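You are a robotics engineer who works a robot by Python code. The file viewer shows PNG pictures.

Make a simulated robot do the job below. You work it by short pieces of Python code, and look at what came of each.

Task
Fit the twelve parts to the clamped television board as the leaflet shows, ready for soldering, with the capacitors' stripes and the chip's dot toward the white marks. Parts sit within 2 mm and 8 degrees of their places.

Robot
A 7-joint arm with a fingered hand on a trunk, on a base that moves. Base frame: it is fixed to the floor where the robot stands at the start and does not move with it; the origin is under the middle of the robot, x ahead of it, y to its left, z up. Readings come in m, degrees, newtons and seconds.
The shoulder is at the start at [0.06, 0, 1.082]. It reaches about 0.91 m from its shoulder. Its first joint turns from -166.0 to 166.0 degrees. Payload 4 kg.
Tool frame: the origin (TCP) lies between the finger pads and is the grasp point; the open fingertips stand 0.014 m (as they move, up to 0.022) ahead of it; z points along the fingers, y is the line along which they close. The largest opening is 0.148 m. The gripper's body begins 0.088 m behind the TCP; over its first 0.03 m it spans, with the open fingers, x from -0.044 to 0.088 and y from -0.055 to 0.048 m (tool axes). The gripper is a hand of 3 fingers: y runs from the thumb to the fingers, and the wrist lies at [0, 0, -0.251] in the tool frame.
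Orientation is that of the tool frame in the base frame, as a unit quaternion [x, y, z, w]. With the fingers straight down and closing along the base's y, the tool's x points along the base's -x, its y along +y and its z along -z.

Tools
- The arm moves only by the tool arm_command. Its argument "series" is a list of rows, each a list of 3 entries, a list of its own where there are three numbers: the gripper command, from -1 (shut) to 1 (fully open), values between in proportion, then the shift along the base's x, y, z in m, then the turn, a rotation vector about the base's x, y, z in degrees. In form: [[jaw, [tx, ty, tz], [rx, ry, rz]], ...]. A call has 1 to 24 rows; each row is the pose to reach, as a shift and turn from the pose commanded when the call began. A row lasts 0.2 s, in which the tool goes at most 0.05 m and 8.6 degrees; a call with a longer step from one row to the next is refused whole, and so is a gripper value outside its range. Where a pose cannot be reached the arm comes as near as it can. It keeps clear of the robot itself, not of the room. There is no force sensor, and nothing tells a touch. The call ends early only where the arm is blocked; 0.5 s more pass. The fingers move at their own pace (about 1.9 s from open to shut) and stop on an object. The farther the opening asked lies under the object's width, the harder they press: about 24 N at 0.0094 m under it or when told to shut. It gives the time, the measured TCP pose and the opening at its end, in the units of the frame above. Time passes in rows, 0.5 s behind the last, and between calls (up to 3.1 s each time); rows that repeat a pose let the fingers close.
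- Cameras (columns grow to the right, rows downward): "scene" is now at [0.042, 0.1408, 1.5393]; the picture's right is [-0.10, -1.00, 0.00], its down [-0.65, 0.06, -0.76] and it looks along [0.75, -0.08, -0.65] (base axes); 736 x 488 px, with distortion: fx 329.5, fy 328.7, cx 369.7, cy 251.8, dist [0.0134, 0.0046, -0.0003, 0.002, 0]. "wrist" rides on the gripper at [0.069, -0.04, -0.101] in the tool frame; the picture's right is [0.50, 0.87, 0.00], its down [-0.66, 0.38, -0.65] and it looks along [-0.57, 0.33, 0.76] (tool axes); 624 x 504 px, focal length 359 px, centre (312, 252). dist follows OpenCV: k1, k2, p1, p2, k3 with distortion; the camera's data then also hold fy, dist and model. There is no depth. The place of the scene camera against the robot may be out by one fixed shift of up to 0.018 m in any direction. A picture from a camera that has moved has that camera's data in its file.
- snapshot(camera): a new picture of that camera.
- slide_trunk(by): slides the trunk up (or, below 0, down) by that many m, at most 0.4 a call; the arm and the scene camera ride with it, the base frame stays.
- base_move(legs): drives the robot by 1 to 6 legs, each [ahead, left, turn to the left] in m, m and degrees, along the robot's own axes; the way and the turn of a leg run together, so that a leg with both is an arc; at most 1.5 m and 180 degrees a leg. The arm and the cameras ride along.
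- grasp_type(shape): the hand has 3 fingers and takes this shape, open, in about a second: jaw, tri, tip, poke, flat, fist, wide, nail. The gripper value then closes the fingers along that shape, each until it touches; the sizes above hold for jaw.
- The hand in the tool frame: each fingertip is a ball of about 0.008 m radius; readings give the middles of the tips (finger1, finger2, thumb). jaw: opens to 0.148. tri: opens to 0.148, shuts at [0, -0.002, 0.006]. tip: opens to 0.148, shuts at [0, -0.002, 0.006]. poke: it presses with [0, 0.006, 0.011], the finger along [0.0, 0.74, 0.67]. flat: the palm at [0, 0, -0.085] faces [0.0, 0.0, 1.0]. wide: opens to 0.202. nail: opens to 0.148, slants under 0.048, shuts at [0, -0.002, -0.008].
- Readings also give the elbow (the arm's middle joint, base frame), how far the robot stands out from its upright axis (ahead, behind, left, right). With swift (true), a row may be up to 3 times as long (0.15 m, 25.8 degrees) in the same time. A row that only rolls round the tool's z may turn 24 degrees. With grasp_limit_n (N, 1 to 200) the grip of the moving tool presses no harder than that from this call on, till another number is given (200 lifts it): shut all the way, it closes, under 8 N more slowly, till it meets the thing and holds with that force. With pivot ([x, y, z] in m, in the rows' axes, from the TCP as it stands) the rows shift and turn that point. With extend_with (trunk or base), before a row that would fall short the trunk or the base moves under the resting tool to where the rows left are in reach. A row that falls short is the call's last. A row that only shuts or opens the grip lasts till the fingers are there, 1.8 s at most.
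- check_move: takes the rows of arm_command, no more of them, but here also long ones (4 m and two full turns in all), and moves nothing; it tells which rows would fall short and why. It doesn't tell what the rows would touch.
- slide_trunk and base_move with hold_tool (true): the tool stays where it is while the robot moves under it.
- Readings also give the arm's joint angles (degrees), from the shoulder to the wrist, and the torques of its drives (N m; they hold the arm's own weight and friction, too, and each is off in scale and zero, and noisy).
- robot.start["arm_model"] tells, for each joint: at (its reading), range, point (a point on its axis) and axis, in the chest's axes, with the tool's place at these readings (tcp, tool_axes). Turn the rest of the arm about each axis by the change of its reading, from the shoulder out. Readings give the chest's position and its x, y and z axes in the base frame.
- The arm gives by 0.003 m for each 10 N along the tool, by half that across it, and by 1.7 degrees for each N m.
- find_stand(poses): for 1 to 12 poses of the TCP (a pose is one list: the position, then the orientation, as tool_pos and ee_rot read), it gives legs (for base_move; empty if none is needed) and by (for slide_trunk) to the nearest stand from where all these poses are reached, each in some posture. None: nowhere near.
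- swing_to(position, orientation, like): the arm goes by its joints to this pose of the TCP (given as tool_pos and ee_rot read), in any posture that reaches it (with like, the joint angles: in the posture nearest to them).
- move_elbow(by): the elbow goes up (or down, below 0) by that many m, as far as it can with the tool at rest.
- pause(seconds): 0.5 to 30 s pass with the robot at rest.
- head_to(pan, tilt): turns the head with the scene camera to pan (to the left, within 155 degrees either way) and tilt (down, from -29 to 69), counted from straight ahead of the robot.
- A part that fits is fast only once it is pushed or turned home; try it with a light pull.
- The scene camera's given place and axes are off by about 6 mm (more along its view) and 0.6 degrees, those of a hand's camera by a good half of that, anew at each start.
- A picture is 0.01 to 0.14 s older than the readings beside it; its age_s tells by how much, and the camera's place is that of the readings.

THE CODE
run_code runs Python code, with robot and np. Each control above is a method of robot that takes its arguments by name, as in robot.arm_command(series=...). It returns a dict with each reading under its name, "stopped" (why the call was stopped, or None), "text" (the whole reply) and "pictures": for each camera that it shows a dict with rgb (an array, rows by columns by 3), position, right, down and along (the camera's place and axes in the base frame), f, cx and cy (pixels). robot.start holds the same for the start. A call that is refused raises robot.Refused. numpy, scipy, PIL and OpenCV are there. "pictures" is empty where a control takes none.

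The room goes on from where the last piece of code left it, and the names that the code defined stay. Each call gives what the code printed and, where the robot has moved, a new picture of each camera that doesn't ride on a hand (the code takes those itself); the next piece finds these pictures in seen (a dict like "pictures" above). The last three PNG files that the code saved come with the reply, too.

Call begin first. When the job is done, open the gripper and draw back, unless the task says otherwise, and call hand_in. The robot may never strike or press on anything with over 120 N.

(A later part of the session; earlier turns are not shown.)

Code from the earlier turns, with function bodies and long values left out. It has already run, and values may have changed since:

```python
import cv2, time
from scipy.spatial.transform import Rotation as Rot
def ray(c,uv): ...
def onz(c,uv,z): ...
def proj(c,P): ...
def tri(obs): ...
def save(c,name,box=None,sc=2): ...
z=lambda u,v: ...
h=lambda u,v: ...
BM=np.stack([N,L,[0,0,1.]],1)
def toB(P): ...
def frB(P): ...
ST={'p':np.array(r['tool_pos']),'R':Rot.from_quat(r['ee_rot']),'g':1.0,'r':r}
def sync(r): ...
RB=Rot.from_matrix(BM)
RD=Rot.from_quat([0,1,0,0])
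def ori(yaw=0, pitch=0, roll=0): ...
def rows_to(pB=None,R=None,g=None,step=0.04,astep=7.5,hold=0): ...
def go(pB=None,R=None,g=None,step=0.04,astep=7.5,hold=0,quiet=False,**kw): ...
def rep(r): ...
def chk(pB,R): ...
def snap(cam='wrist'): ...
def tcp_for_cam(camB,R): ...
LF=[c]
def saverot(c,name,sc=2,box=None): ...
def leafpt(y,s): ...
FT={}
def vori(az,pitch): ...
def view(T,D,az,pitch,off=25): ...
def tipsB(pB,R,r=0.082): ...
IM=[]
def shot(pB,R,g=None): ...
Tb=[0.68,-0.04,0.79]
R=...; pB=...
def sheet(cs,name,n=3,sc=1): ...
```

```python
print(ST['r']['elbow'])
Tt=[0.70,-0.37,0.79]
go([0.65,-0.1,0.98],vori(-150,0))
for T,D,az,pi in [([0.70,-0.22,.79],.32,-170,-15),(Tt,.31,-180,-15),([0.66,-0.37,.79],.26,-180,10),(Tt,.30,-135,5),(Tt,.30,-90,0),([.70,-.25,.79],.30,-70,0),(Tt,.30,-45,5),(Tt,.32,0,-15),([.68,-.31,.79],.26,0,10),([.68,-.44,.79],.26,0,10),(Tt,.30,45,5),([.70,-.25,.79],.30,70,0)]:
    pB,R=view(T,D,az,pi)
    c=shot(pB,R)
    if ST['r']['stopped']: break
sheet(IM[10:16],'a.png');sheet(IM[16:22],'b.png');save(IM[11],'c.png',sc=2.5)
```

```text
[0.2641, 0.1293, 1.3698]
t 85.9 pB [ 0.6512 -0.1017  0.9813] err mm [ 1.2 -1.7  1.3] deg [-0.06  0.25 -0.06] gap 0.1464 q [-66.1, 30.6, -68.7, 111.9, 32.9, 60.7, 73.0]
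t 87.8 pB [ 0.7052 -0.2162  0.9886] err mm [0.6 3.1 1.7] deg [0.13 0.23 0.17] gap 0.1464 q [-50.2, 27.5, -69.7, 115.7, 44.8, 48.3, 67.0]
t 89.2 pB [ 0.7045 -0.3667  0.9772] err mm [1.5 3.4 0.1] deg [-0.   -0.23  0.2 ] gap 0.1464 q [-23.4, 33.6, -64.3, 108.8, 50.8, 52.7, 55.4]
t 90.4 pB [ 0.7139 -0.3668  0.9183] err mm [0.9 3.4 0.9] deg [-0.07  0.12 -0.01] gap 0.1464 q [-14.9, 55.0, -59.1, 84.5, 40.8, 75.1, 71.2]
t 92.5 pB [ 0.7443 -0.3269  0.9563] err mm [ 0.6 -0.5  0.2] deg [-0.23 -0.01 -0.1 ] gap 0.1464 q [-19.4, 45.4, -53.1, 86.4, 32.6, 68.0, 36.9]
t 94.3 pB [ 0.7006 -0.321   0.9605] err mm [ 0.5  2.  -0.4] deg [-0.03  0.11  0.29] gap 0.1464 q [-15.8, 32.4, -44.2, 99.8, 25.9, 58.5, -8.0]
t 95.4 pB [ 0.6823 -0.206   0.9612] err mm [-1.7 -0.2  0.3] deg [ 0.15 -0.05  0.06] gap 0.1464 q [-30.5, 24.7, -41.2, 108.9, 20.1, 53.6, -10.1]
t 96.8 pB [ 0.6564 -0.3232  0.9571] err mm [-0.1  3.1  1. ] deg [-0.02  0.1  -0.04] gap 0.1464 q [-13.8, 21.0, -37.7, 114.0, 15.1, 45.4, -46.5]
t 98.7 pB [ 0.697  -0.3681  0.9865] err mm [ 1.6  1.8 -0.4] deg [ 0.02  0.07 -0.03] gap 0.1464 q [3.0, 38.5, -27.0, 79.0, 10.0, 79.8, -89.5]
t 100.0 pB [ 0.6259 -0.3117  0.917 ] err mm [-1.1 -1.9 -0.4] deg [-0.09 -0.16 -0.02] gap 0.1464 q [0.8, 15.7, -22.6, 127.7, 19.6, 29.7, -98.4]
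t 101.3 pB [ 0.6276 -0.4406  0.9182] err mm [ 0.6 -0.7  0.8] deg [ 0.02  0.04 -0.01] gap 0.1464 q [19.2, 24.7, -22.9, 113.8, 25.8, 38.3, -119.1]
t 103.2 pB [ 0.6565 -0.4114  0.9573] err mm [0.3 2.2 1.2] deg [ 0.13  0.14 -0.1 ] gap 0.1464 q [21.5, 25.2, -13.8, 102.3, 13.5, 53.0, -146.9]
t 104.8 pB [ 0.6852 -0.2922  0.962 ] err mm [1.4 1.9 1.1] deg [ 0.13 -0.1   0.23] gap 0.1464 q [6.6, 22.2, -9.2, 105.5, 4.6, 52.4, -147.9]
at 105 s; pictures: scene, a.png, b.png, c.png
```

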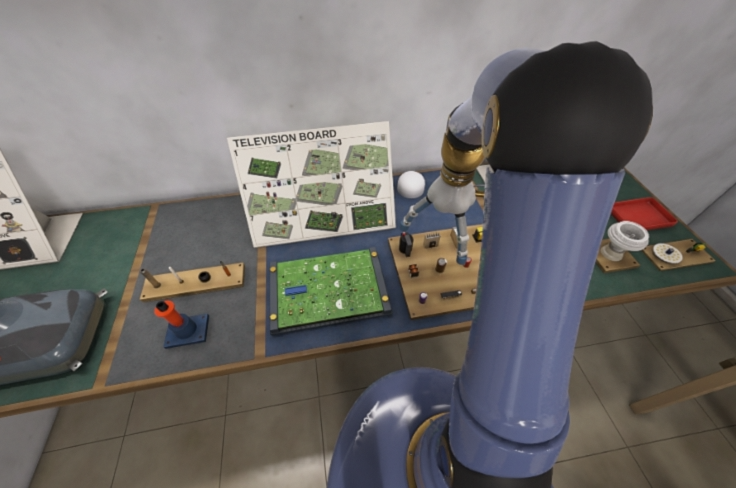

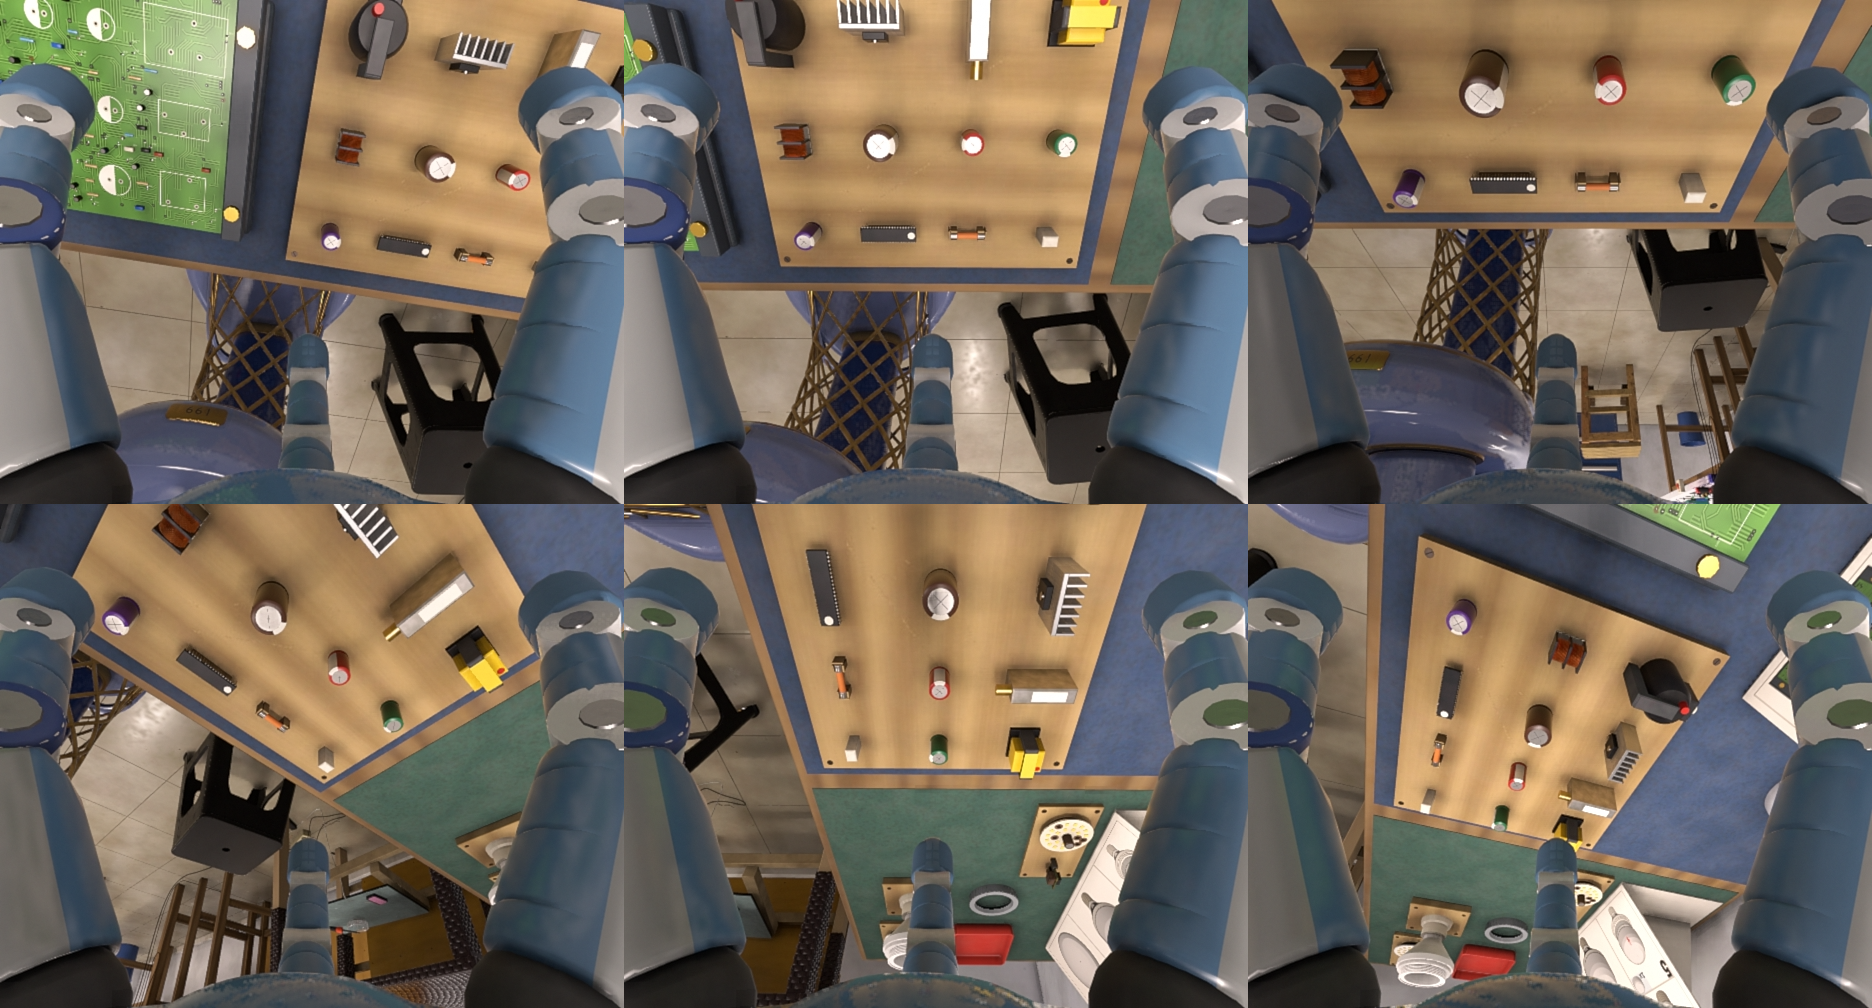

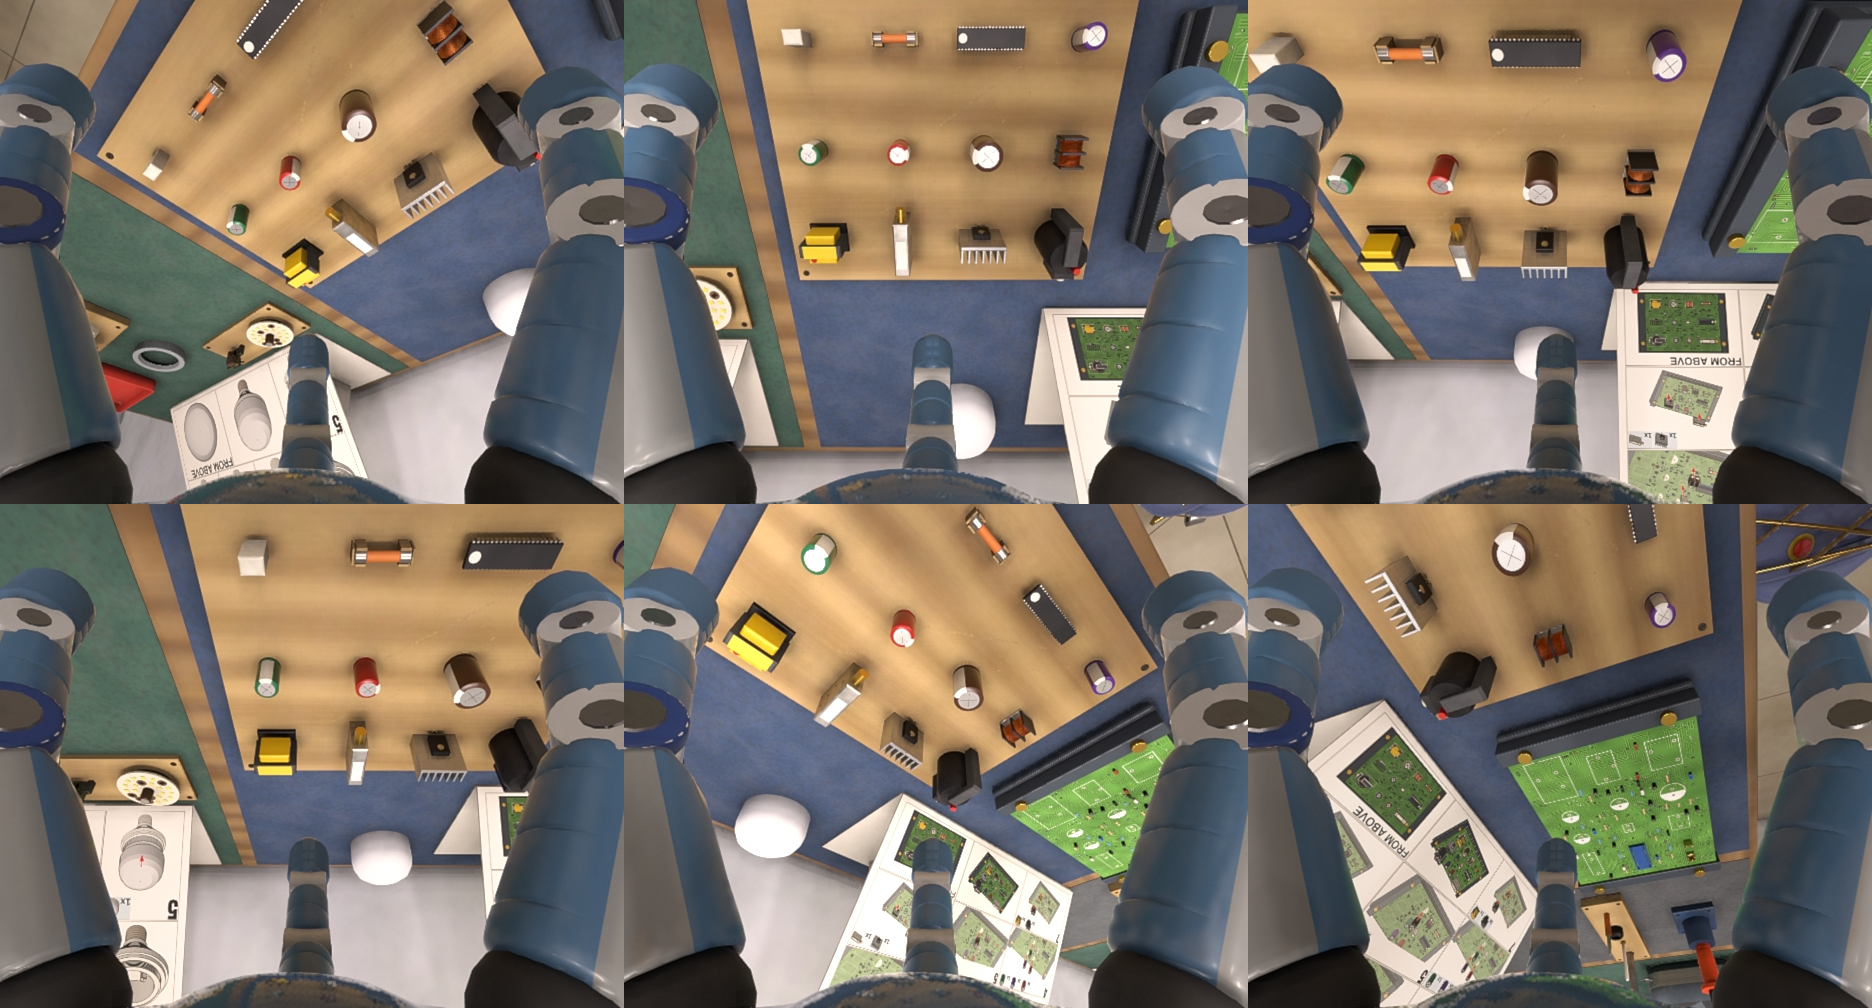

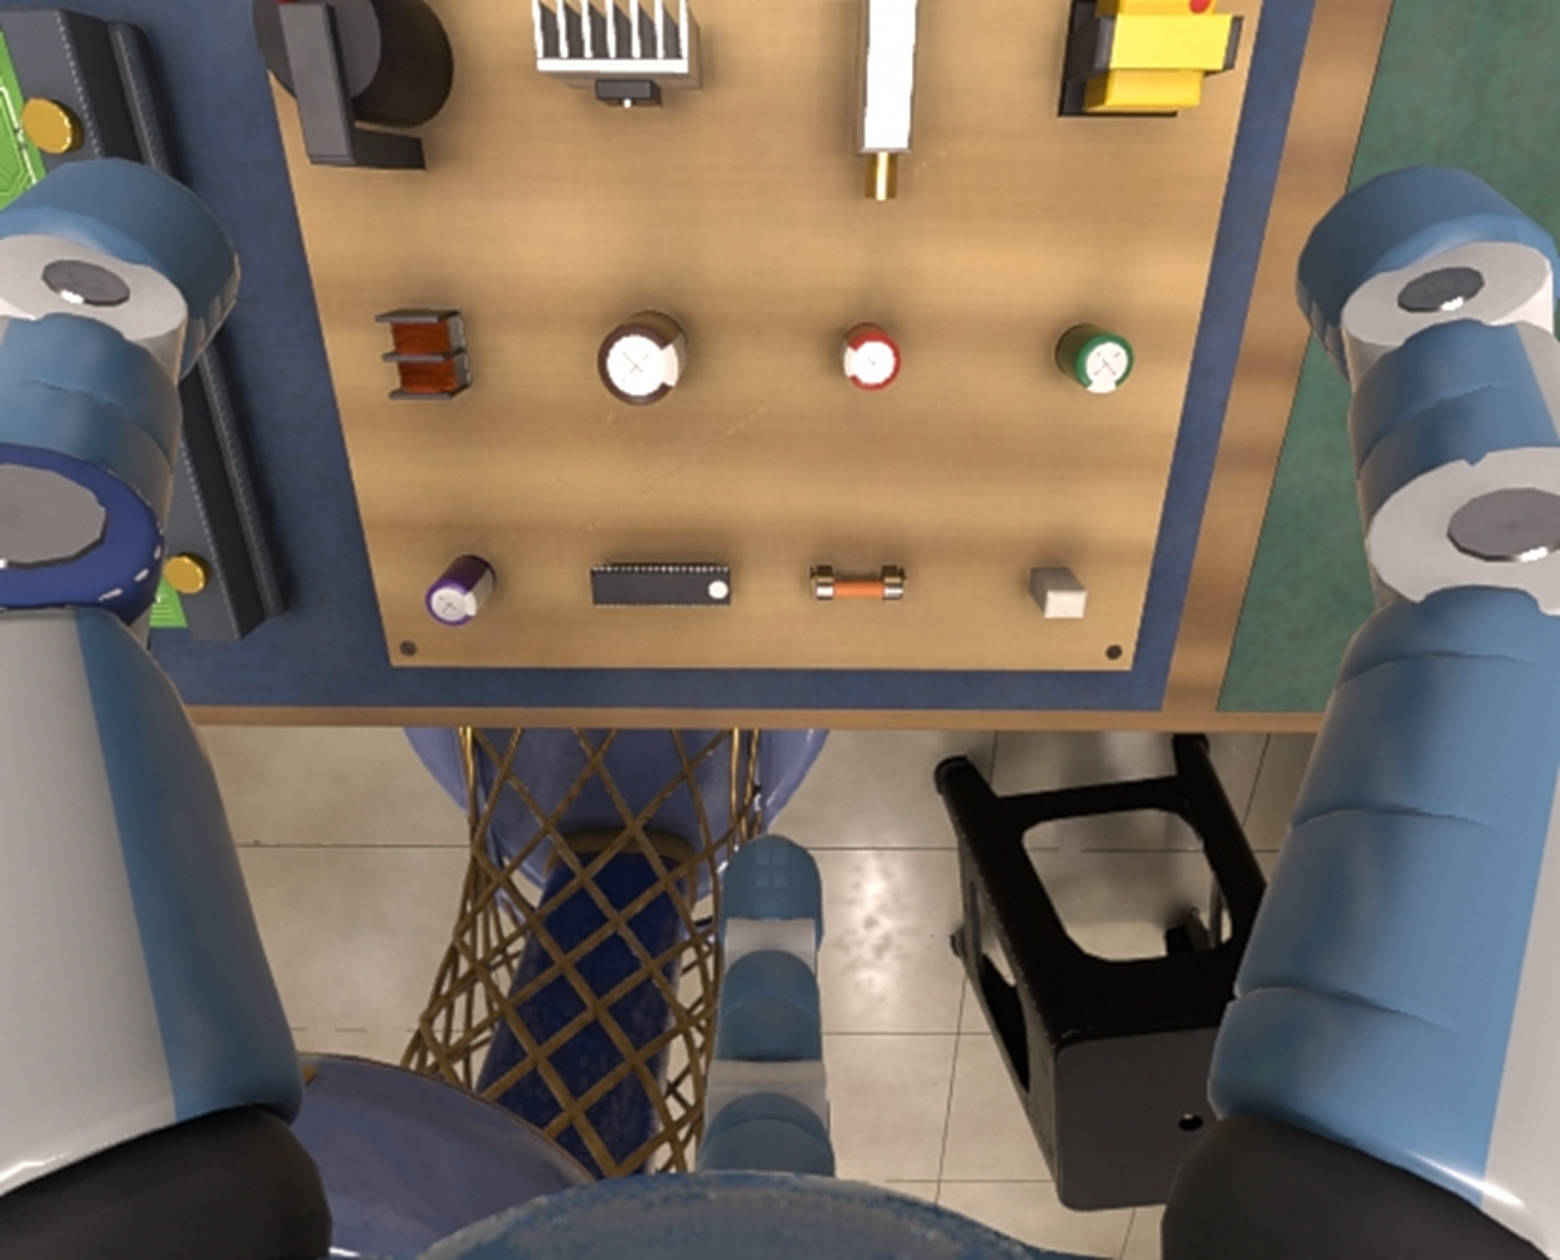

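```python
import pickle
def camB(c):
    # nominal: returns (Rcw: columns right,down,along in bench frame, pos)
    M=np.stack([toB(c['right']),toB(c['down']),toB(c['along'])],1)
    U,_,Vt=np.linalg.svd(M); return U@Vt, toB(c['position'])
KK=dict(f=359.2,cx=311.5,cy=251.5)
def pj(cam,P,K=None):
    K=K or KK
    X=(np.asarray(P,float)-cam[1])@cam[0]
    return np.stack([K['f']*X[...,0]/X[...,2]+K['cx'],K['f']*X[...,1]/X[...,2]+K['cy']],-1)
def rayB(cam,uv):
    uv=np.asarray(uv,float)
    d=np.stack([(uv[...,0]-KK['cx'])/KK['f'],(uv[...,1]-KK['cy'])/KK['f'],np.ones(uv.shape[:-1])],-1)@cam[0].T
    return d/np.linalg.norm(d,axis=-1,keepdims=True)
def bpz(cam,uv,z):
    d=rayB(cam,uv); return cam[1]+d*((z-cam[1][2])/d[...,2])[...,None]
def triB(obs):
    A=np.zeros((3,3));b=np.zeros(3)
    for cam,uv in obs:
        r=rayB(cam,uv);M=np.eye(3)-np.outer(r,r);A+=M;b+=M@cam[1]
    X=np.linalg.solve(A,b)
    return X,np.round([pj(cam,X)-uv for cam,uv in obs],1)
def ortho(img,cam,z,x1,y1,H,W,res,interp=cv2.INTER_CUBIC):
    # row0 = X x1 (far), col0 = Y y1 (left)
    X=x1-np.arange(H)[:,None]*res+np.zeros((1,W)); Y=y1-np.arange(W)[None,:]*res+np.zeros((H,1))
    uv=pj(cam,np.stack([X,Y,np.full_like(X,z)],-1)).astype(np.float32)
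    return cv2.remap(img,uv[...,0],uv[...,1],interp)
for a,b in [((292,81),(826/2.5,506/2.5)),((199,102),(1031/2.5,466/2.5)),((459,251),(317/2.5,43/2.5))]:
    print(triB([(camB(IM[0]),a),(camB(IM[9]),b)]))
a=[ortho(IM[i]['rgb'],camB(IM[i]),0.79,0.80,0.11,480,600,0.0005) for i in range(9)]
sheet(a,'a.png')
```

```text
(array([ 0.6341, -0.0548,  0.738 ]), array([[-1.5,  0. ],
       [-1.3,  0. ]]))
(array([ 0.651 , -0.1218,  0.7644]), array([[1.2, 0.2],
       [1.1, 0.2]]))
(array([0.7705, 0.0927, 0.7644]), array([[1.5, 0.5],
       [2. , 0.6]]))
at 105 s; pictures: a.png
```

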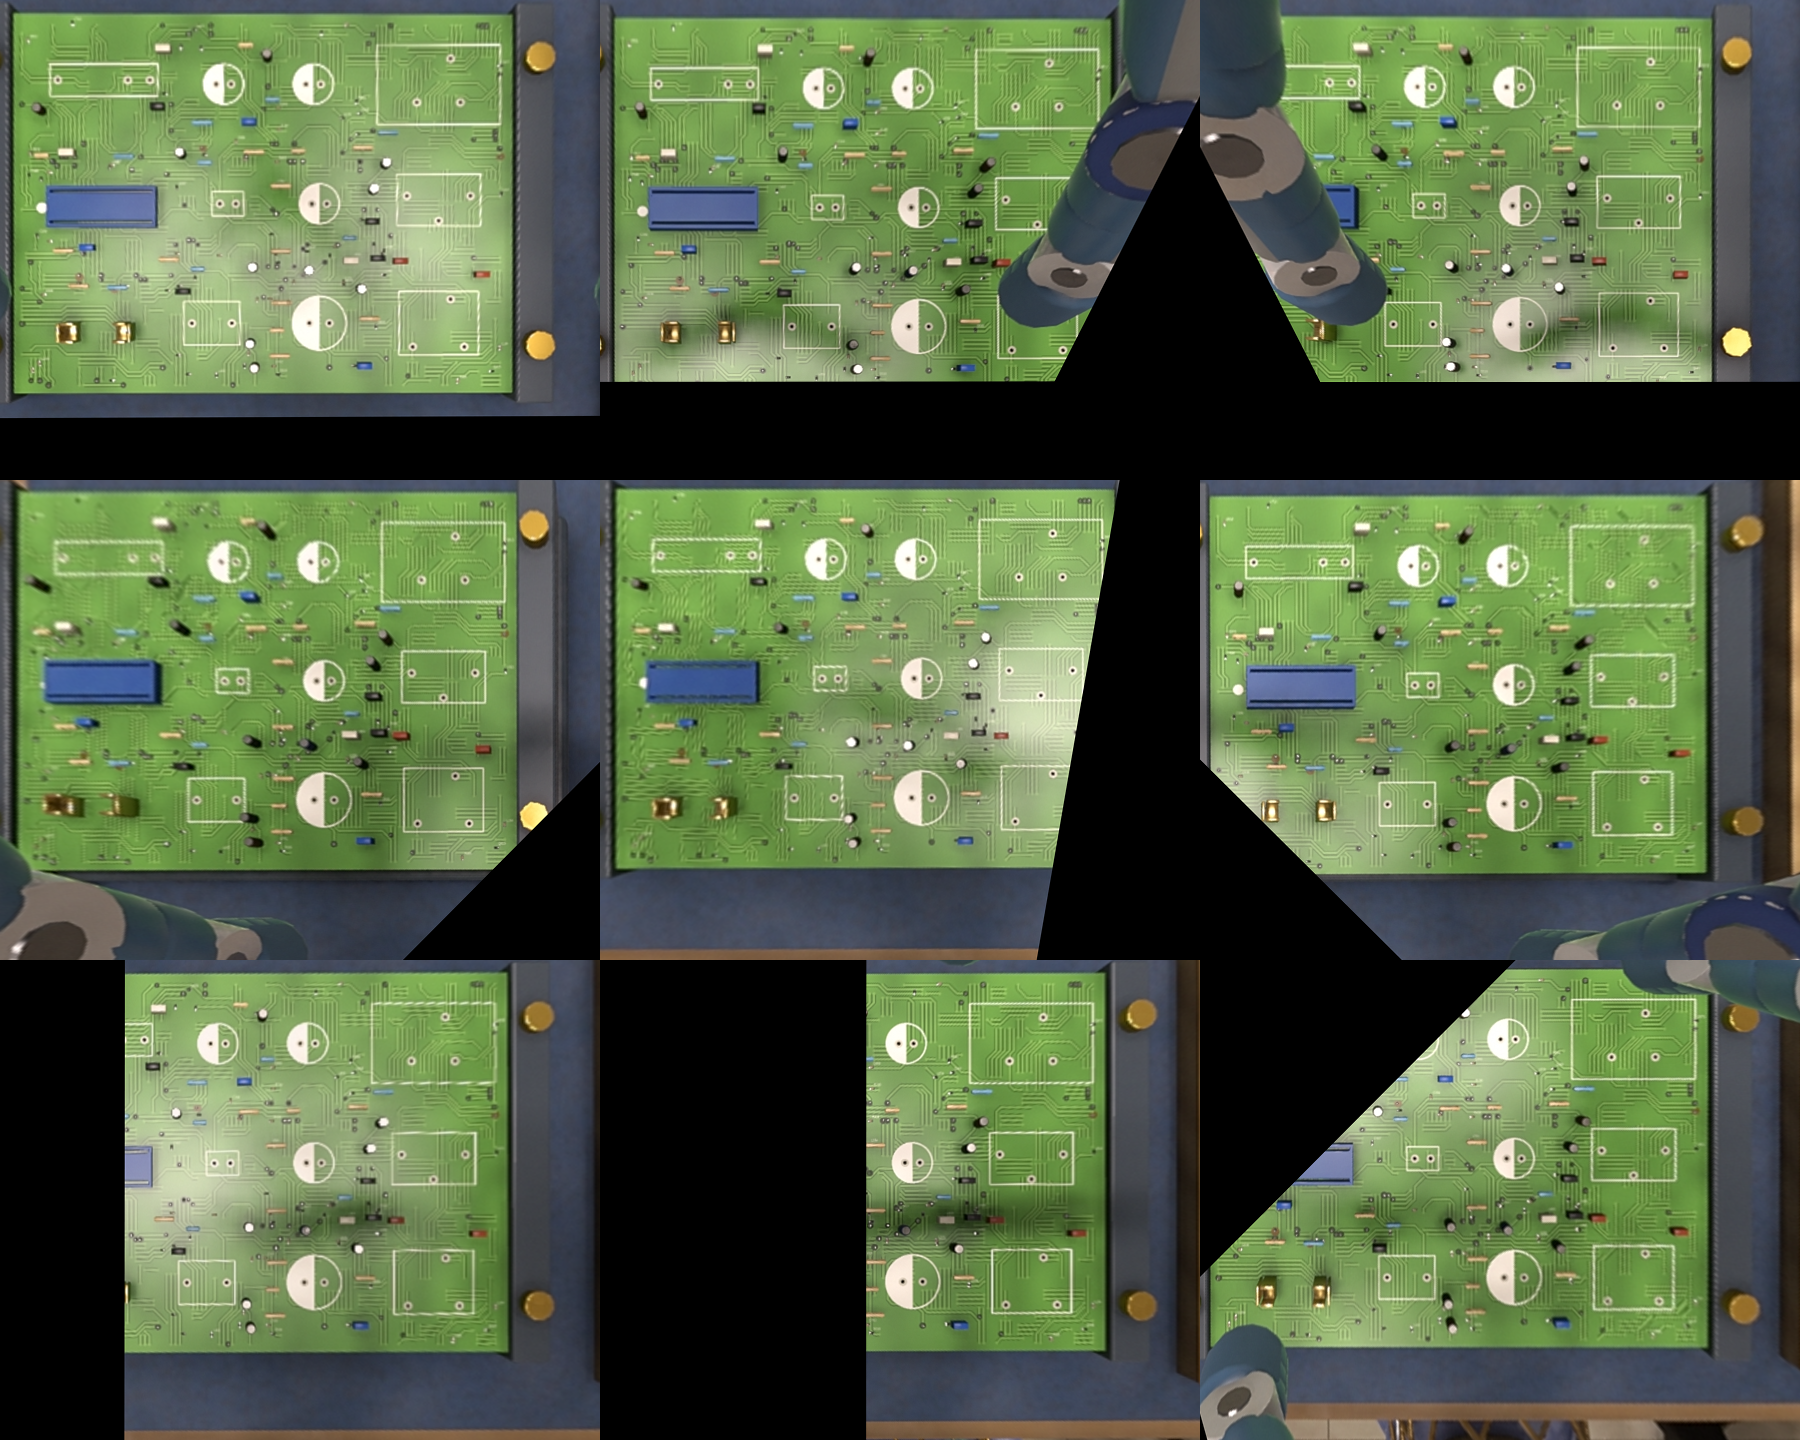

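```python
from scipy.optimize import least_squares
from scipy.sparse import lil_matrix
GX1,GY1,GH,GW,GR=0.80,0.11,520,660,0.0004
def hp(img):
    g=img.astype(np.float32); g=0.5*g[...,0]+0.2*g[...,1]+0.3*g[...,2]
    g=cv2.GaussianBlur(g,(0,0),0.9); return g-cv2.GaussianBlur(g,(0,0),4)
def subpk(m):
    _,mx,_,(x,y)=cv2.minMaxLoc(m)
    if x==0 or y==0 or x==m.shape[1]-1 or y==m.shape[0]-1: return -1,x,y
    dx=0.5*(m[y,x-1]-m[y,x+1])/(m[y,x-1]-2*m[y,x]+m[y,x+1]-1e-9);dy=0.5*(m[y-1,x]-m[y+1,x])/(m[y-1,x]-2*m[y,x]+m[y+1,x]-1e-9)
    return mx,x+dx,y+dy
def matchgrid(ref,cur,pts,hw,sr,thr=0.6):
    out=[]
    for k,(v,u) in enumerate(pts):
        if v-hw-sr<0 or u-hw-sr<0 or v+hw+sr+1>cur.shape[0] or u+hw+sr+1>cur.shape[1]: continue
        t=ref[v-hw:v+hw+1,u-hw:u+hw+1]; s_=cur[v-hw-sr:v+hw+sr+1,u-hw-sr:u+hw+sr+1]
        if s_.std()<0.5: continue
        mx,x,y=subpk(cv2.matchTemplate(s_,t,cv2.TM_CCOEFF_NORMED))
        if mx>thr: out.append((k,v+y-sr,u+x-sr,mx))
    return np.array(out).reshape(-1,4)
ZB=0.79
cams=[camB(c) for c in IM]
O0=ortho(IM[0]['rgb'],cams[0],ZB,GX1,GY1,GH,GW,GR)
# flat mask: exclude 3D bits (dark, blue, orange)
def flatmask(O):
    o=O.astype(int); r_,g_,b_=o[...,0],o[...,1],o[...,2]
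    bad=(g_<95)|(b_>g_+5)|(r_>g_+18)
    bad=cv2.morphologyEx(bad.astype(np.uint8),cv2.MORPH_OPEN,np.ones((3,3)))
    return bad
bad=flatmask(O0)
pts=[(v,u) for v in range(36,480,14) for u in range(36,625,14) if bad[v-14:v+15,u-14:u+15].sum()==0]
ref=hp(O0)
pts=[q for q in pts if np.linalg.eigvalsh(np.cov(np.stack([x.ravel() for x in np.gradient(ref[q[0]-12:q[0]+13,q[1]-12:q[1]+13])])))[0]>1.5]
print(len(pts))
def gridP(v,u,z): return np.stack([GX1-np.asarray(v)*GR,GY1-np.asarray(u)*GR,np.full(np.shape(v),z)],-1)
def getobs(ids,sr):
    obs=[]
    for i in ids:
        m=matchgrid(ref,hp(ortho(IM[i]['rgb'],cams[i],ZB,GX1,GY1,GH,GW,GR)),pts,12,sr,0.7)
        if len(m)<15: continue
        uv=pj(cams[i],gridP(m[:,1],m[:,2],ZB))
        P=np.array(pts)[m[:,0].astype(int)]
        H,inl=cv2.findHomography(P[:,::-1].astype(np.float32),m[:,[2,1]].astype(np.float32),cv2.RANSAC,1.2)
        inl=inl.ravel()>0
        print(i,len(m),inl.sum(),end=' | ')
        obs+= [(i,int(k),*w) for k,w in zip(m[inl,0],uv[inl])]
    return np.array(obs)
obs=getobs(list(range(11)),16)
```

```text
838
0 838 838 | 1 616 555 | 2 623 546 | 3 611 564 | 4 689 616 | 5 659 599 | 6 663 600 | 7 444 397 | 8 568 524 | 9 726 667 | 10 388 331 |
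at 105 s; pictures: none, as the robot has not moved
```

```python
def toolB(c,kind='c'):
    if kind=='c': return BM.T@Rot.from_quat(c['cq']).as_matrix(), toB(c['cp'])
    return BM.T@Rot.from_quat(c['tq']).as_matrix(), toB(c['tp'])
Xs=[(toolB(c,'t')[0].T@camB(c)[0], toolB(c,'t')[0].T@(camB(c)[1]-toolB(c,'t')[1])) for c in IM]
XR0=Rot.from_matrix([x[0] for x in Xs]).mean().as_matrix();Xt0=np.mean([x[1] for x in Xs],0)
print(XR0.T,Xt0,np.std([x[1] for x in Xs],0))
rv=lambda v:Rot.from_rotvec(v).as_matrix()
def BA(obs,ids,freeK=False):
    ids=list(ids);n=len(ids);ix={i:j for j,i in enumerate(ids)}
    ks=sorted(set(obs[:,1].astype(int)));kx={k:j for j,k in enumerate(ks)}
    P0=np.array([gridP(*pts[k],ZB)[:2] for k in ks])
    oi=np.array([ix[int(i)] for i in obs[:,0]]);ok=np.array([kx[int(k)] for k in obs[:,1]])
    T=[toolB(IM[i]) for i in ids]
    TR=np.array([t[0] for t in T]);Tt=np.array([t[1] for t in T])
    def unpack(x):
        XR=XR0@rv(x[0:3]);Xt=Xt0+x[3:6];z=ZB+x[6];K=dict(f=359.2+x[7],cx=311.5+x[8],cy=251.5+x[9])
        d=x[12:12+6*n].reshape(n,6);P=P0+x[12+6*n:].reshape(-1,2)
        R_=rv(d[:,:3])@TR;t_=Tt+d[:,3:]
        return XR,Xt,z,K,d,P,R_@XR,t_+R_@Xt
    def res(x):
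        XR,Xt,z,K,d,P,CR,Ct=unpack(x)
        PP=np.c_[P,z+x[10]*(P[:,0]-.7)+x[11]*(P[:,1]+.02)][ok]
        X=np.einsum('ni,nij->nj',PP-Ct[oi],CR[oi])
        uv=np.stack([K['f']*X[:,0]/X[:,2]+K['cx'],K['f']*X[:,1]/X[:,2]+K['cy']],1)
        e=(uv-obs[:,2:4])/0.25
        e=e/np.sqrt(np.sqrt(1+(e**2).sum(1,keepdims=True)/2))
        s=1 if freeK else 0.001
        return np.r_[e.ravel(),(d/np.array([.002]*3+[.0008]*3)).ravel(),x[0:3]/0.01,x[3:6]/0.004,x[7]/(3*s),x[8:10]/(2*s),x[10:12]/0.0005]
    x0=np.zeros(12+6*n+2*len(ks));m=len(res(x0))
    S=lil_matrix((m,len(x0)),dtype=int);S[:2*len(obs),:12]=1
    for j in range(len(obs)):
        S[2*j:2*j+2,12+6*oi[j]:18+6*oi[j]]=1;S[2*j:2*j+2,12+6*n+2*ok[j]:14+6*n+2*ok[j]]=1
    for j in range(6*n):S[2*len(obs)+j,12+j]=1
    S[2*len(obs)+6*n:,:12]=1
    from scipy.optimize._numdiff import approx_derivative,group_columns
    grp=group_columns(S);x=x0
    for it in range(15):
        r_=res(x);J=approx_derivative(res,x,sparsity=(S,grp),abs_step=1e-6,method='2-point')
        A=(J.T@J).toarray();dx=-np.linalg.solve(A+1e-6*np.eye(len(x)),J.T@r_);x=x+dx
    sd=np.sqrt(np.diag(np.linalg.inv(A+1e-6*np.eye(len(x)))))
    print('rms px',np.sqrt((res(x)[:2*len(obs)]**2).mean())*.25,'x',x[:12],'sd',sd[:12])
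    return unpack(x),ks
ids=sorted(set(obs[:,0].astype(int)))
for fk in (True,False):
    (XR,Xt,zb,K,d,P,CR,Ct),ks=BA(obs,ids,fk)
    print(Xt,zb,K)
print(np.c_[np.degrees(d[:,:3]),d[:,3:]*1000, [ (toolB(IM[i],'t')[1]-toolB(IM[i])[1])*1000 for i in ids]].round(2))
```

```text
[[ 0.5001  0.8659  0.0003]
 [-0.6549  0.3785 -0.6541]
 [-0.5666  0.3269  0.7564]] [ 0.0688 -0.0396 -0.1   ] [0.0009 0.001  0.0005]
rms px 0.780001539884541 x [ 0.0025 -0.0061 -0.0055 -0.0014  0.0061 -0.0104  0.0029 -2.8736  1.2383  1.6743 -0.0001 -0.0004] sd [0.0018 0.0017 0.0024 0.0006 0.0005 0.0016 0.0015 0.9499 0.2122 0.6501 0.0004 0.0004]
[ 0.0674 -0.0335 -0.1104] 0.7929224105289265 {'f': np.float64(356.32635882007605), 'cx': np.float64(312.73831224403847), 'cy': np.float64(253.1742983387129)}
rms px 0.7792844153952669 x [ 0.004  -0.0082 -0.0049 -0.0002  0.005  -0.0107  0.0023 -0.     -0.      0.     -0.0001 -0.0004] sd [0.0008 0.0017 0.0024 0.0005 0.0004 0.0016 0.0015 0.003  0.002  0.002  0.0004 0.0004]
[ 0.0686 -0.0346 -0.1107] 0.7922948108438327 {'f': np.float64(359.1999820682299), 'cx': np.float64(311.4999966579273), 'cy': np.float64(251.50001065557746)}
[[ 0.06  0.05  0.21  0.35  2.56  0.02  2.44  1.51 -0.09]
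 [-0.17 -0.09  0.04  1.33  1.34  1.08  1.27  0.44  1.03]
 [ 0.18  0.02  0.07 -0.86  1.74  2.76 -0.    0.88  1.53]
 [ 0.07 -0.04  0.12  0.23 -3.52 -2.33  0.49  0.34 -1.38]
 [-0.11  0.01  0.05 -0.26 -1.43 -1.67  0.42  0.81 -0.98]
 [ 0.14  0.09 -0.01  0.1  -0.63 -1.02  1.36 -1.48 -0.61]
 [ 0.03 -0.15 -0.38  0.25 -1.3  -2.    1.02 -0.99 -1.4 ]
 [-0.09 -0.07 -0.2   0.1  -1.51  0.39  1.03 -1.09  1.08]
 [ 0.06 -0.03  0.11 -0.09  0.22  0.15  0.18 -0.58  1.19]
 [ 0.11  0.08  0.03 -0.05  0.85  0.86 -0.24 -0.05  0.24]
 [ 0.22  0.11  0.01 -0.89  1.78  1.88  0.55  3.12  1.66]]
at 105 s; pictures: none, as the robot has not moved
```

```python
kx={k:j for j,k in enumerate(ks)};ix={i:j for j,i in enumerate(ids)}
E=np.array([pj((CR[ix[int(o[0])]],Ct[ix[int(o[0])]]),np.r_[P[kx[int(o[1])]],zb],K)-o[2:4] for o in obs])
print(np.median(np.abs(E),0),E.std(0))
pan=[]
for i in ids[:9]:
    im=cv2.resize(IM[i]['rgb'],None,fx=1,fy=1)//2
    for o,e in zip(obs[obs[:,0]==i][::3],E[obs[:,0]==i][::3]):
        cv2.line(im,tuple(np.round(o[2:4]).astype(int).tolist()),tuple(np.round(o[2:4]+e*15).astype(int).tolist()),(255,255,255),1);cv2.circle(im,tuple(np.round(o[2:4]).astype(int).tolist()),1,(255,0,0))
    pan.append(im[:340])
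sheet(pan,'a.png')
```

```text
[0.7383 3.2998] [1.4754 1.5722]
at 105 s; pictures: a.png
```

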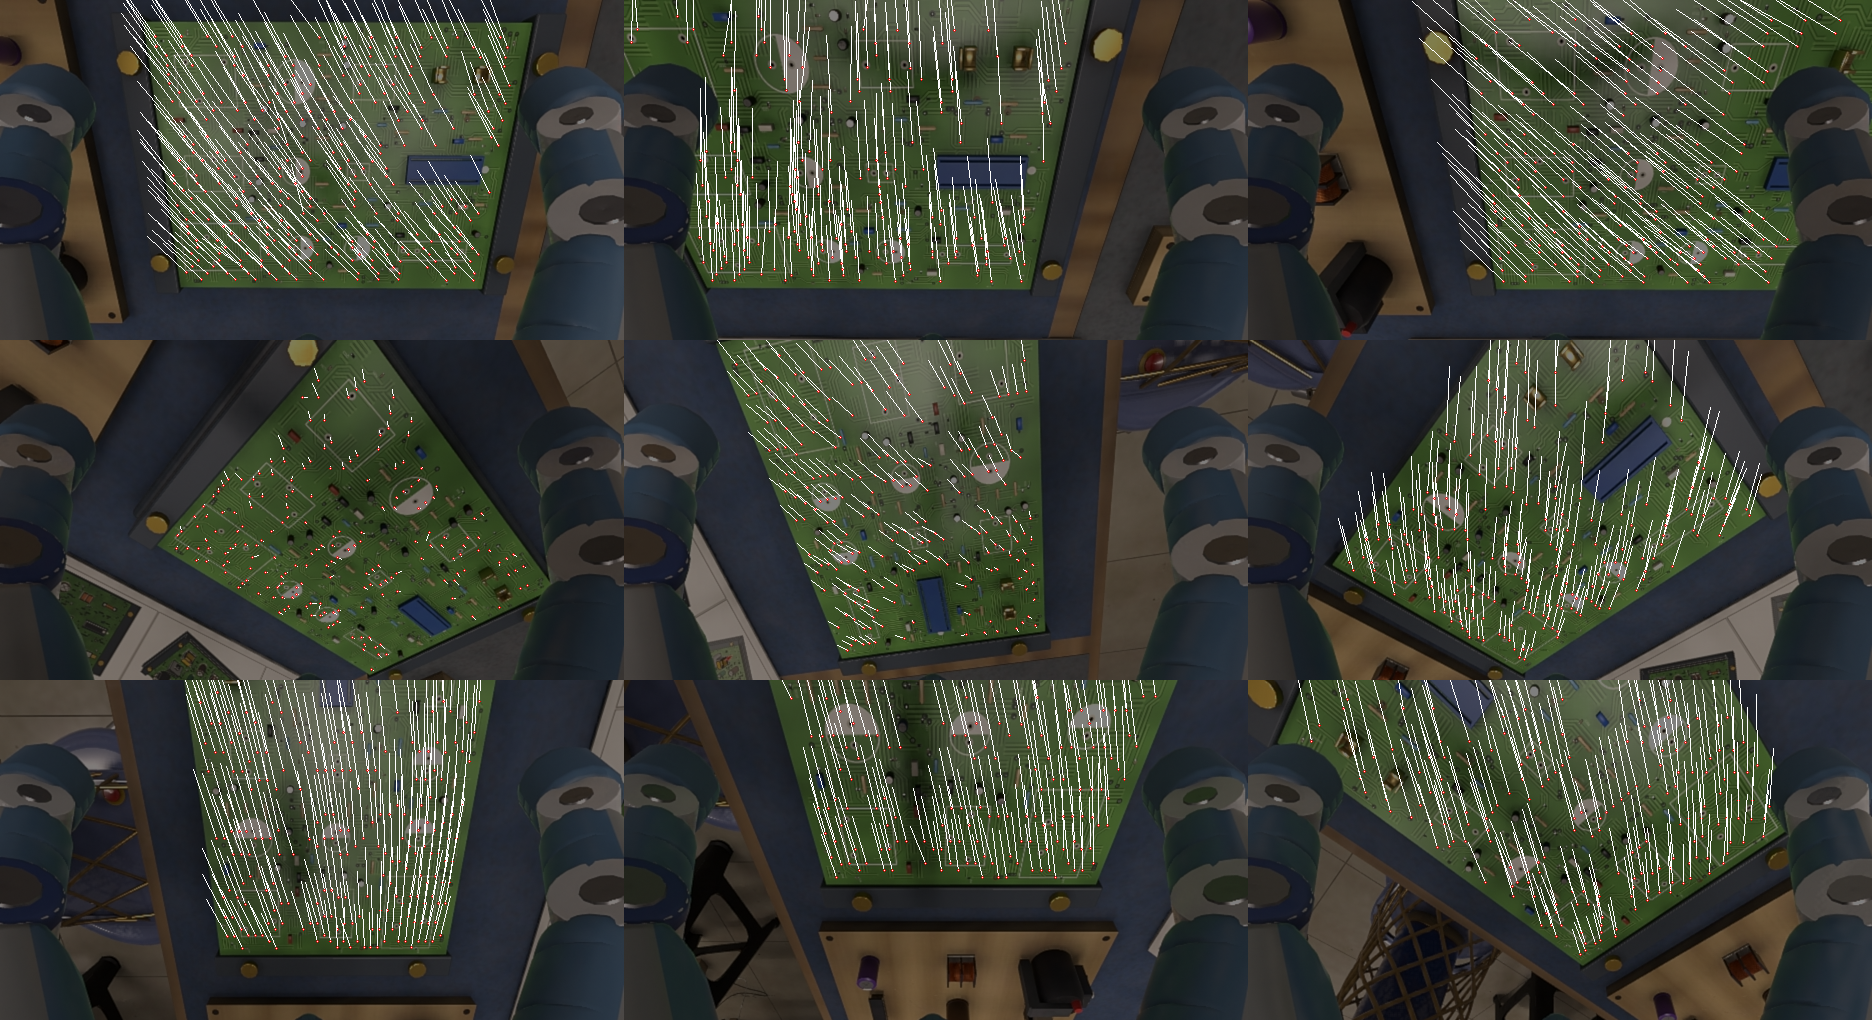

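```python
from scipy.optimize._numdiff import approx_derivative,group_columns
def BA(obs,ids,freeK=False,kind='c'):
    ids=list(ids);n=len(ids);ix={i:j for j,i in enumerate(ids)}
    ks=sorted(set(obs[:,1].astype(int)));kx={k:j for j,k in enumerate(ks)}
    P0=np.array([gridP(*pts[k],ZB)[:2] for k in ks])
    oi=np.array([ix[int(i)] for i in obs[:,0]]);ok=np.array([kx[int(k)] for k in obs[:,1]])
    T=[toolB(IM[i],kind) for i in ids]
    TR=np.array([t[0] for t in T]);Tt=np.array([t[1] for t in T])
    w=np.ones((len(obs),1))
    def unpack(x):
        XR=XR0@rv(x[0:3]);Xt=Xt0+x[3:6];z=ZB+x[6];K=dict(f=359.2+x[7],cx=311.5+x[8],cy=251.5+x[9])
        d=x[12:12+6*n].reshape(n,6);P=P0+x[12+6*n:].reshape(-1,2)
        R_=rv(d[:,:3])@TR;t_=Tt+d[:,3:]
        return XR,Xt,z,K,d,P,R_@XR,t_+R_@Xt
    def res(x):
        XR,Xt,z,K,d,P,CR,Ct=unpack(x)
        PP=np.c_[P,z+x[10]*(P[:,0]-.7)+x[11]*(P[:,1]+.02)][ok]
        X=np.einsum('ni,nij->nj',PP-Ct[oi],CR[oi])
        uv=np.stack([K['f']*X[:,0]/X[:,2]+K['cx'],K['f']*X[:,1]/X[:,2]+K['cy']],1)
        e=(uv-obs[:,2:4])/0.25*w
        s=1 if freeK else 0.001
        return np.r_[e.ravel(),(d/np.array([.002]*3+[.0008]*3)).ravel(),x[0:3]/0.01,x[3:6]/0.004,x[7]/(3*s),x[8:10]/(2*s),x[10:12]/0.0005]
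    x0=np.zeros(12+6*n+2*len(ks));m=len(res(x0))
    S=lil_matrix((m,len(x0)),dtype=int);S[:2*len(obs),:12]=1
    for j in range(len(obs)):
        S[2*j:2*j+2,12+6*oi[j]:18+6*oi[j]]=1;S[2*j:2*j+2,12+6*n+2*ok[j]:14+6*n+2*ok[j]]=1
    for j in range(6*n):S[2*len(obs)+j,12+j]=1
    S[2*len(obs)+6*n:,:12]=1
    grp=group_columns(S);x=x0
    for it in range(8):
        r_=res(x);J=approx_derivative(res,x,sparsity=(S,grp),abs_step=1e-6,method='2-point')
        A=(J.T@J).toarray();dx=-np.linalg.solve(A+1e-6*np.eye(len(x)),J.T@r_);x=x+dx
        w[:]=1;e=res(x)[:2*len(obs)].reshape(-1,2)
        if it>1: w[:]=1/np.sqrt(1+(e**2).sum(1,keepdims=True)/2)
    sd=np.sqrt(np.diag(np.linalg.inv(A+1e-6*np.eye(len(x)))))
    print('rms px',np.sqrt((e**2).mean())*.25,'x',x[:12],'sd',sd[:12])
    return unpack(x),ks
for fk in (True,False):
    (XR,Xt,zb,K,d,P,CR,Ct),ks=BA(obs,ids,fk)
    print(Xt,zb,K)
print(np.c_[np.degrees(d[:,:3]),d[:,3:]*1000, [ (toolB(IM[i],'t')[1]-toolB(IM[i])[1])*1000 for i in ids]].round(2))
```

```text
rms px 0.10140160816135867 x [-0.0002 -0.0035 -0.003  -0.0001  0.0025 -0.0044  0.0002  0.2149 -0.0088  0.0548  0.0001  0.0002] sd [0.0008 0.0015 0.0022 0.0005 0.0004 0.0016 0.0014 0.3418 0.06   0.2304 0.0004 0.0004]
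[ 0.0687 -0.0371 -0.1044] 0.7901935655825151 {'f': np.float64(359.41490662367806), 'cx': np.float64(311.4912322971391), 'cy': np.float64(251.55479539604428)}
rms px 0.10148296448727609 x [-0.0001 -0.0035 -0.003  -0.0002  0.0025 -0.0044  0.0002  0.0001  0.     -0.0001  0.      0.0002] sd [0.0006 0.0015 0.0022 0.0005 0.0004 0.0016 0.0014 0.003  0.002  0.002  0.0004 0.0004]
[ 0.0686 -0.0371 -0.1044] 0.7902475000455504 {'f': np.float64(359.2000866143459), 'cx': np.float64(311.500002445401), 'cy': np.float64(251.49994999201658)}
[[-0.03  0.09  0.13  0.39  1.38 -0.07  2.44  1.51 -0.09]
 [-0.21  0.    0.02  0.61  0.68  0.51  1.27  0.44  1.03]
 [ 0.15  0.01  0.05 -0.64  0.75  1.49 -0.    0.88  1.53]
 [-0.1  -0.14  0.07  0.11 -1.12 -1.63  0.49  0.34 -1.38]
 [-0.09  0.14  0.1  -0.18 -0.79 -0.62  0.42  0.81 -0.98]
 [ 0.08  0.01 -0.02 -0.19 -0.63 -0.6   1.36 -1.48 -0.61]
 [ 0.02 -0.14 -0.28 -0.07 -0.95 -1.38  1.02 -0.99 -1.4 ]
 [-0.09 -0.08 -0.15  0.02 -0.64  0.09  1.03 -1.09  1.08]
 [-0.01 -0.03  0.07  0.03  0.12  0.05  0.18 -0.58  1.19]
 [ 0.05  0.11  0.02  0.    0.27  0.54 -0.24 -0.05  0.24]
 [ 0.11  0.11 -0.01 -0.09  0.95  1.62  0.55  3.12  1.66]]
at 105 s; pictures: none, as the robot has not moved
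```

```python
(XR,Xt,zb,K,d,P,CR,Ct),ks=BA(obs,ids,False,'t')
print(Xt,zb,K)
print(np.c_[np.degrees(d[:,:3]),d[:,3:]*1000].round(2))
# and against the reported camera poses
for j,i in enumerate(ids):
    c=camB(IM[i]); print(np.degrees(Rot.from_matrix(c[0].T@CR[j]).as_rotvec()).round(2),((Ct[j]-c[1])@toolB(IM[i])[0]*1000).round(2))
```

```text
rms px 0.10148189120844767 x [ 0.0004 -0.0038 -0.0006 -0.0006  0.0025 -0.002   0.0004  0.0001 -0.     -0.0001 -0.0002  0.0001] sd [0.0006 0.0015 0.0022 0.0005 0.0004 0.0016 0.0014 0.003  0.002  0.002  0.0004 0.0004]
[ 0.0682 -0.0371 -0.102 ] 0.7903602418267787 {'f': np.float64(359.20008884653873), 'cx': np.float64(311.49999267372993), 'cy': np.float64(251.49994928119648)}
[[-0.11 -0.01  0.04 -0.65  0.19 -0.08]
 [-0.18 -0.04 -0.02  0.62 -0.11  0.  ]
 [ 0.08  0.03  0.02  0.55  0.77  0.5 ]
 [ 0.11  0.08  0.15  0.45 -0.17  0.26]
 [ 0.02 -0.05  0.1   0.02 -0.7   0.41]
 [ 0.    0.05 -0.07 -0.24  0.12  0.42]
 [-0.1  -0.06 -0.13 -0.23 -0.56 -0.  ]
 [ 0.03 -0.03 -0.05 -0.15  0.63 -0.43]
 [ 0.   -0.06  0.03  0.25  0.22 -0.72]
 [ 0.01 -0.02  0.05  0.28  0.25  0.16]
 [-0.01 -0.05 -0.09 -0.9  -0.65 -0.51]]
[ 0.11 -0.26 -0.07] [ 0.03  1.73 -1.96]
[-0.   -0.23 -0.12] [-1.13  2.34 -1.86]
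[ 0.08 -0.22 -0.16] [-0.44  1.36 -3.19]
[-0.   -0.22 -0.09] [ 1.02  2.84 -1.82]
[ 0.11 -0.18 -0.03] [ 0.56  2.79 -1.94]
[-0.06 -0.31  0.04] [-0.78  1.7  -1.98]
[ 0.03 -0.19  0.1 ] [-0.97  2.14 -2.06]
[-0.02 -0.26 -0.  ] [-1.81  2.52 -1.7 ]
[ 0.03 -0.22 -0.09] [-1.27  2.48 -1.85]
[-0.01 -0.22 -0.01] [-0.12  3.1  -2.11]
[ 0.07 -0.19  0.06] [-2.1   4.37 -1.55]
at 105 s; pictures: none, as the robot has not moved
```

```python
XRc,Xtc=XR.copy(),Xt.copy(); ZB=float(zb)
def camT(c):
    R_,t_=toolB(c,'t'); return R_@XRc, t_+R_@Xtc
for c in IM: c['cam']=camT(c)
for j,i in enumerate(ids): IM[i]['cam']=(CR[j],Ct[j])
# finger mask for open hand
fm=np.ones((504,624),np.uint8)*255
cv2.fillPoly(fm,[np.array([(0,60),(70,60),(100,100),(80,200),(125,430),(140,504),(0,504)]),np.array([(624,60),(550,60),(515,100),(535,200),(480,430),(460,504),(624,504)]),np.array([(280,330),(336,330),(340,465),(470,465),(470,504),(130,504),(130,465),(275,465)])],0)
fm[:2]=0;fm[:,:2]=0;fm[:,-2:]=0
def mosaic(cs,z,x1,y1,H,W,res):
    A=np.zeros((H,W,3));Wt=np.zeros((H,W,1))
    X=x1-np.arange(H)[:,None]*res+np.zeros((1,W)); Y=y1-np.arange(W)[None,:]*res+np.zeros((H,1))
    for c in cs:
        o=ortho(c['rgb'],c['cam'],z,x1,y1,H,W,res).astype(float);m=ortho(fm,c['cam'],z,x1,y1,H,W,res,cv2.INTER_NEAREST)>0
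        D=np.stack([X,Y,np.full_like(X,z)],-1)-c['cam'][1];dep=D@c['cam'][0][:,2]
        w=(abs(D[...,2])/dep**3)**2*m*(dep>0)
        w=w*np.minimum(1,cv2.distanceTransform(m.astype(np.uint8),cv2.DIST_L2,3)/30)
        A+=o*w[...,None];Wt+=w[...,None]
    return (A/np.maximum(Wt,1e-9)).clip(0,255).astype(np.uint8)
MB=mosaic([IM[i] for i in ids],ZB,GX1,GY1,GH,GW,GR)
MB2=mosaic([IM[i] for i in ids],ZB,GX1,GY1,GH*2,GW*2,GR/2)
save(MB2,'a.png',sc=1.3)
h0={'tuner':[(58,80),(128,80),(150,80)],'red':[(216,84),(231,84)],'purple':[(305,84),(321,84)],'fly':[(450,59),(417,102),(460,102)],'box':[(219,203),(235,203)],'green':[(311,203),(327,203)],'sink':[(407,196),(470,196),(438,220)],'choke':[(192,323),(232,323)],'brown':[(309,323),(329,323)],'trafo':[(450,299),(412,346),(464,346)]}
c0=camB(IM[0]);HOLE={}
gm=MB2.astype(np.float32).mean(2)
for k,v in h0.items():
    o=[]
    for (u_,v_) in v:
        Pp=bpz(IM[0]['cam'],pj(c0,[0.80-v_*.0005,0.11-u_*.0005,0.79]),ZB)
        vv,uu=(GX1-Pp[0])/(GR/2),(GY1-Pp[1])/(GR/2)
        for it in range(5):
            yy,xx=np.mgrid[-6:7,-6:7];pa=cv2.getRectSubPix(gm,(13,13),(float(uu),float(vv)))
            mk=yy**2+xx**2<=36;w=np.clip(np.percentile(pa[mk],70)-pa,0,None)*mk
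            vv+=(w*yy).sum()/w.sum();uu+=(w*xx).sum()/w.sum()
        o.append([GX1-vv*GR/2,GY1-uu*GR/2])
    HOLE[k]=np.array(o);print(k,(HOLE[k]*1000).round(2).tolist(),(HOLE[k].mean(0)*1000).round(2))
```

```text
tuner [[761.44, 81.65], [761.43, 46.64], [761.44, 35.66]] [761.44  54.65]
red [[759.44, 2.43], [759.43, -5.06]] [759.44  -1.32]
purple [[759.44, -42.51], [759.43, -50.02]] [759.44 -46.27]
fly [[772.43, -115.25], [750.44, -98.22], [750.42, -120.23]] [ 757.76 -111.23]
box [[699.46, 0.72], [699.46, -7.3]] [699.46  -3.29]
green [[699.46, -45.51], [699.45, -52.99]] [699.46 -49.25]
sink [[703.43, -93.24], [703.44, -125.22], [690.92, -109.24]] [ 699.26 -109.23]
choke [[639.49, 14.73], [639.49, -5.28]] [639.49   4.72]
brown [[639.5, -44.25], [639.49, -54.26]] [639.49 -49.26]
trafo [[651.48, -115.21], [627.5, -96.23], [627.5, -122.23]] [ 635.49 -111.22]
at 105 s; pictures: a.png
```

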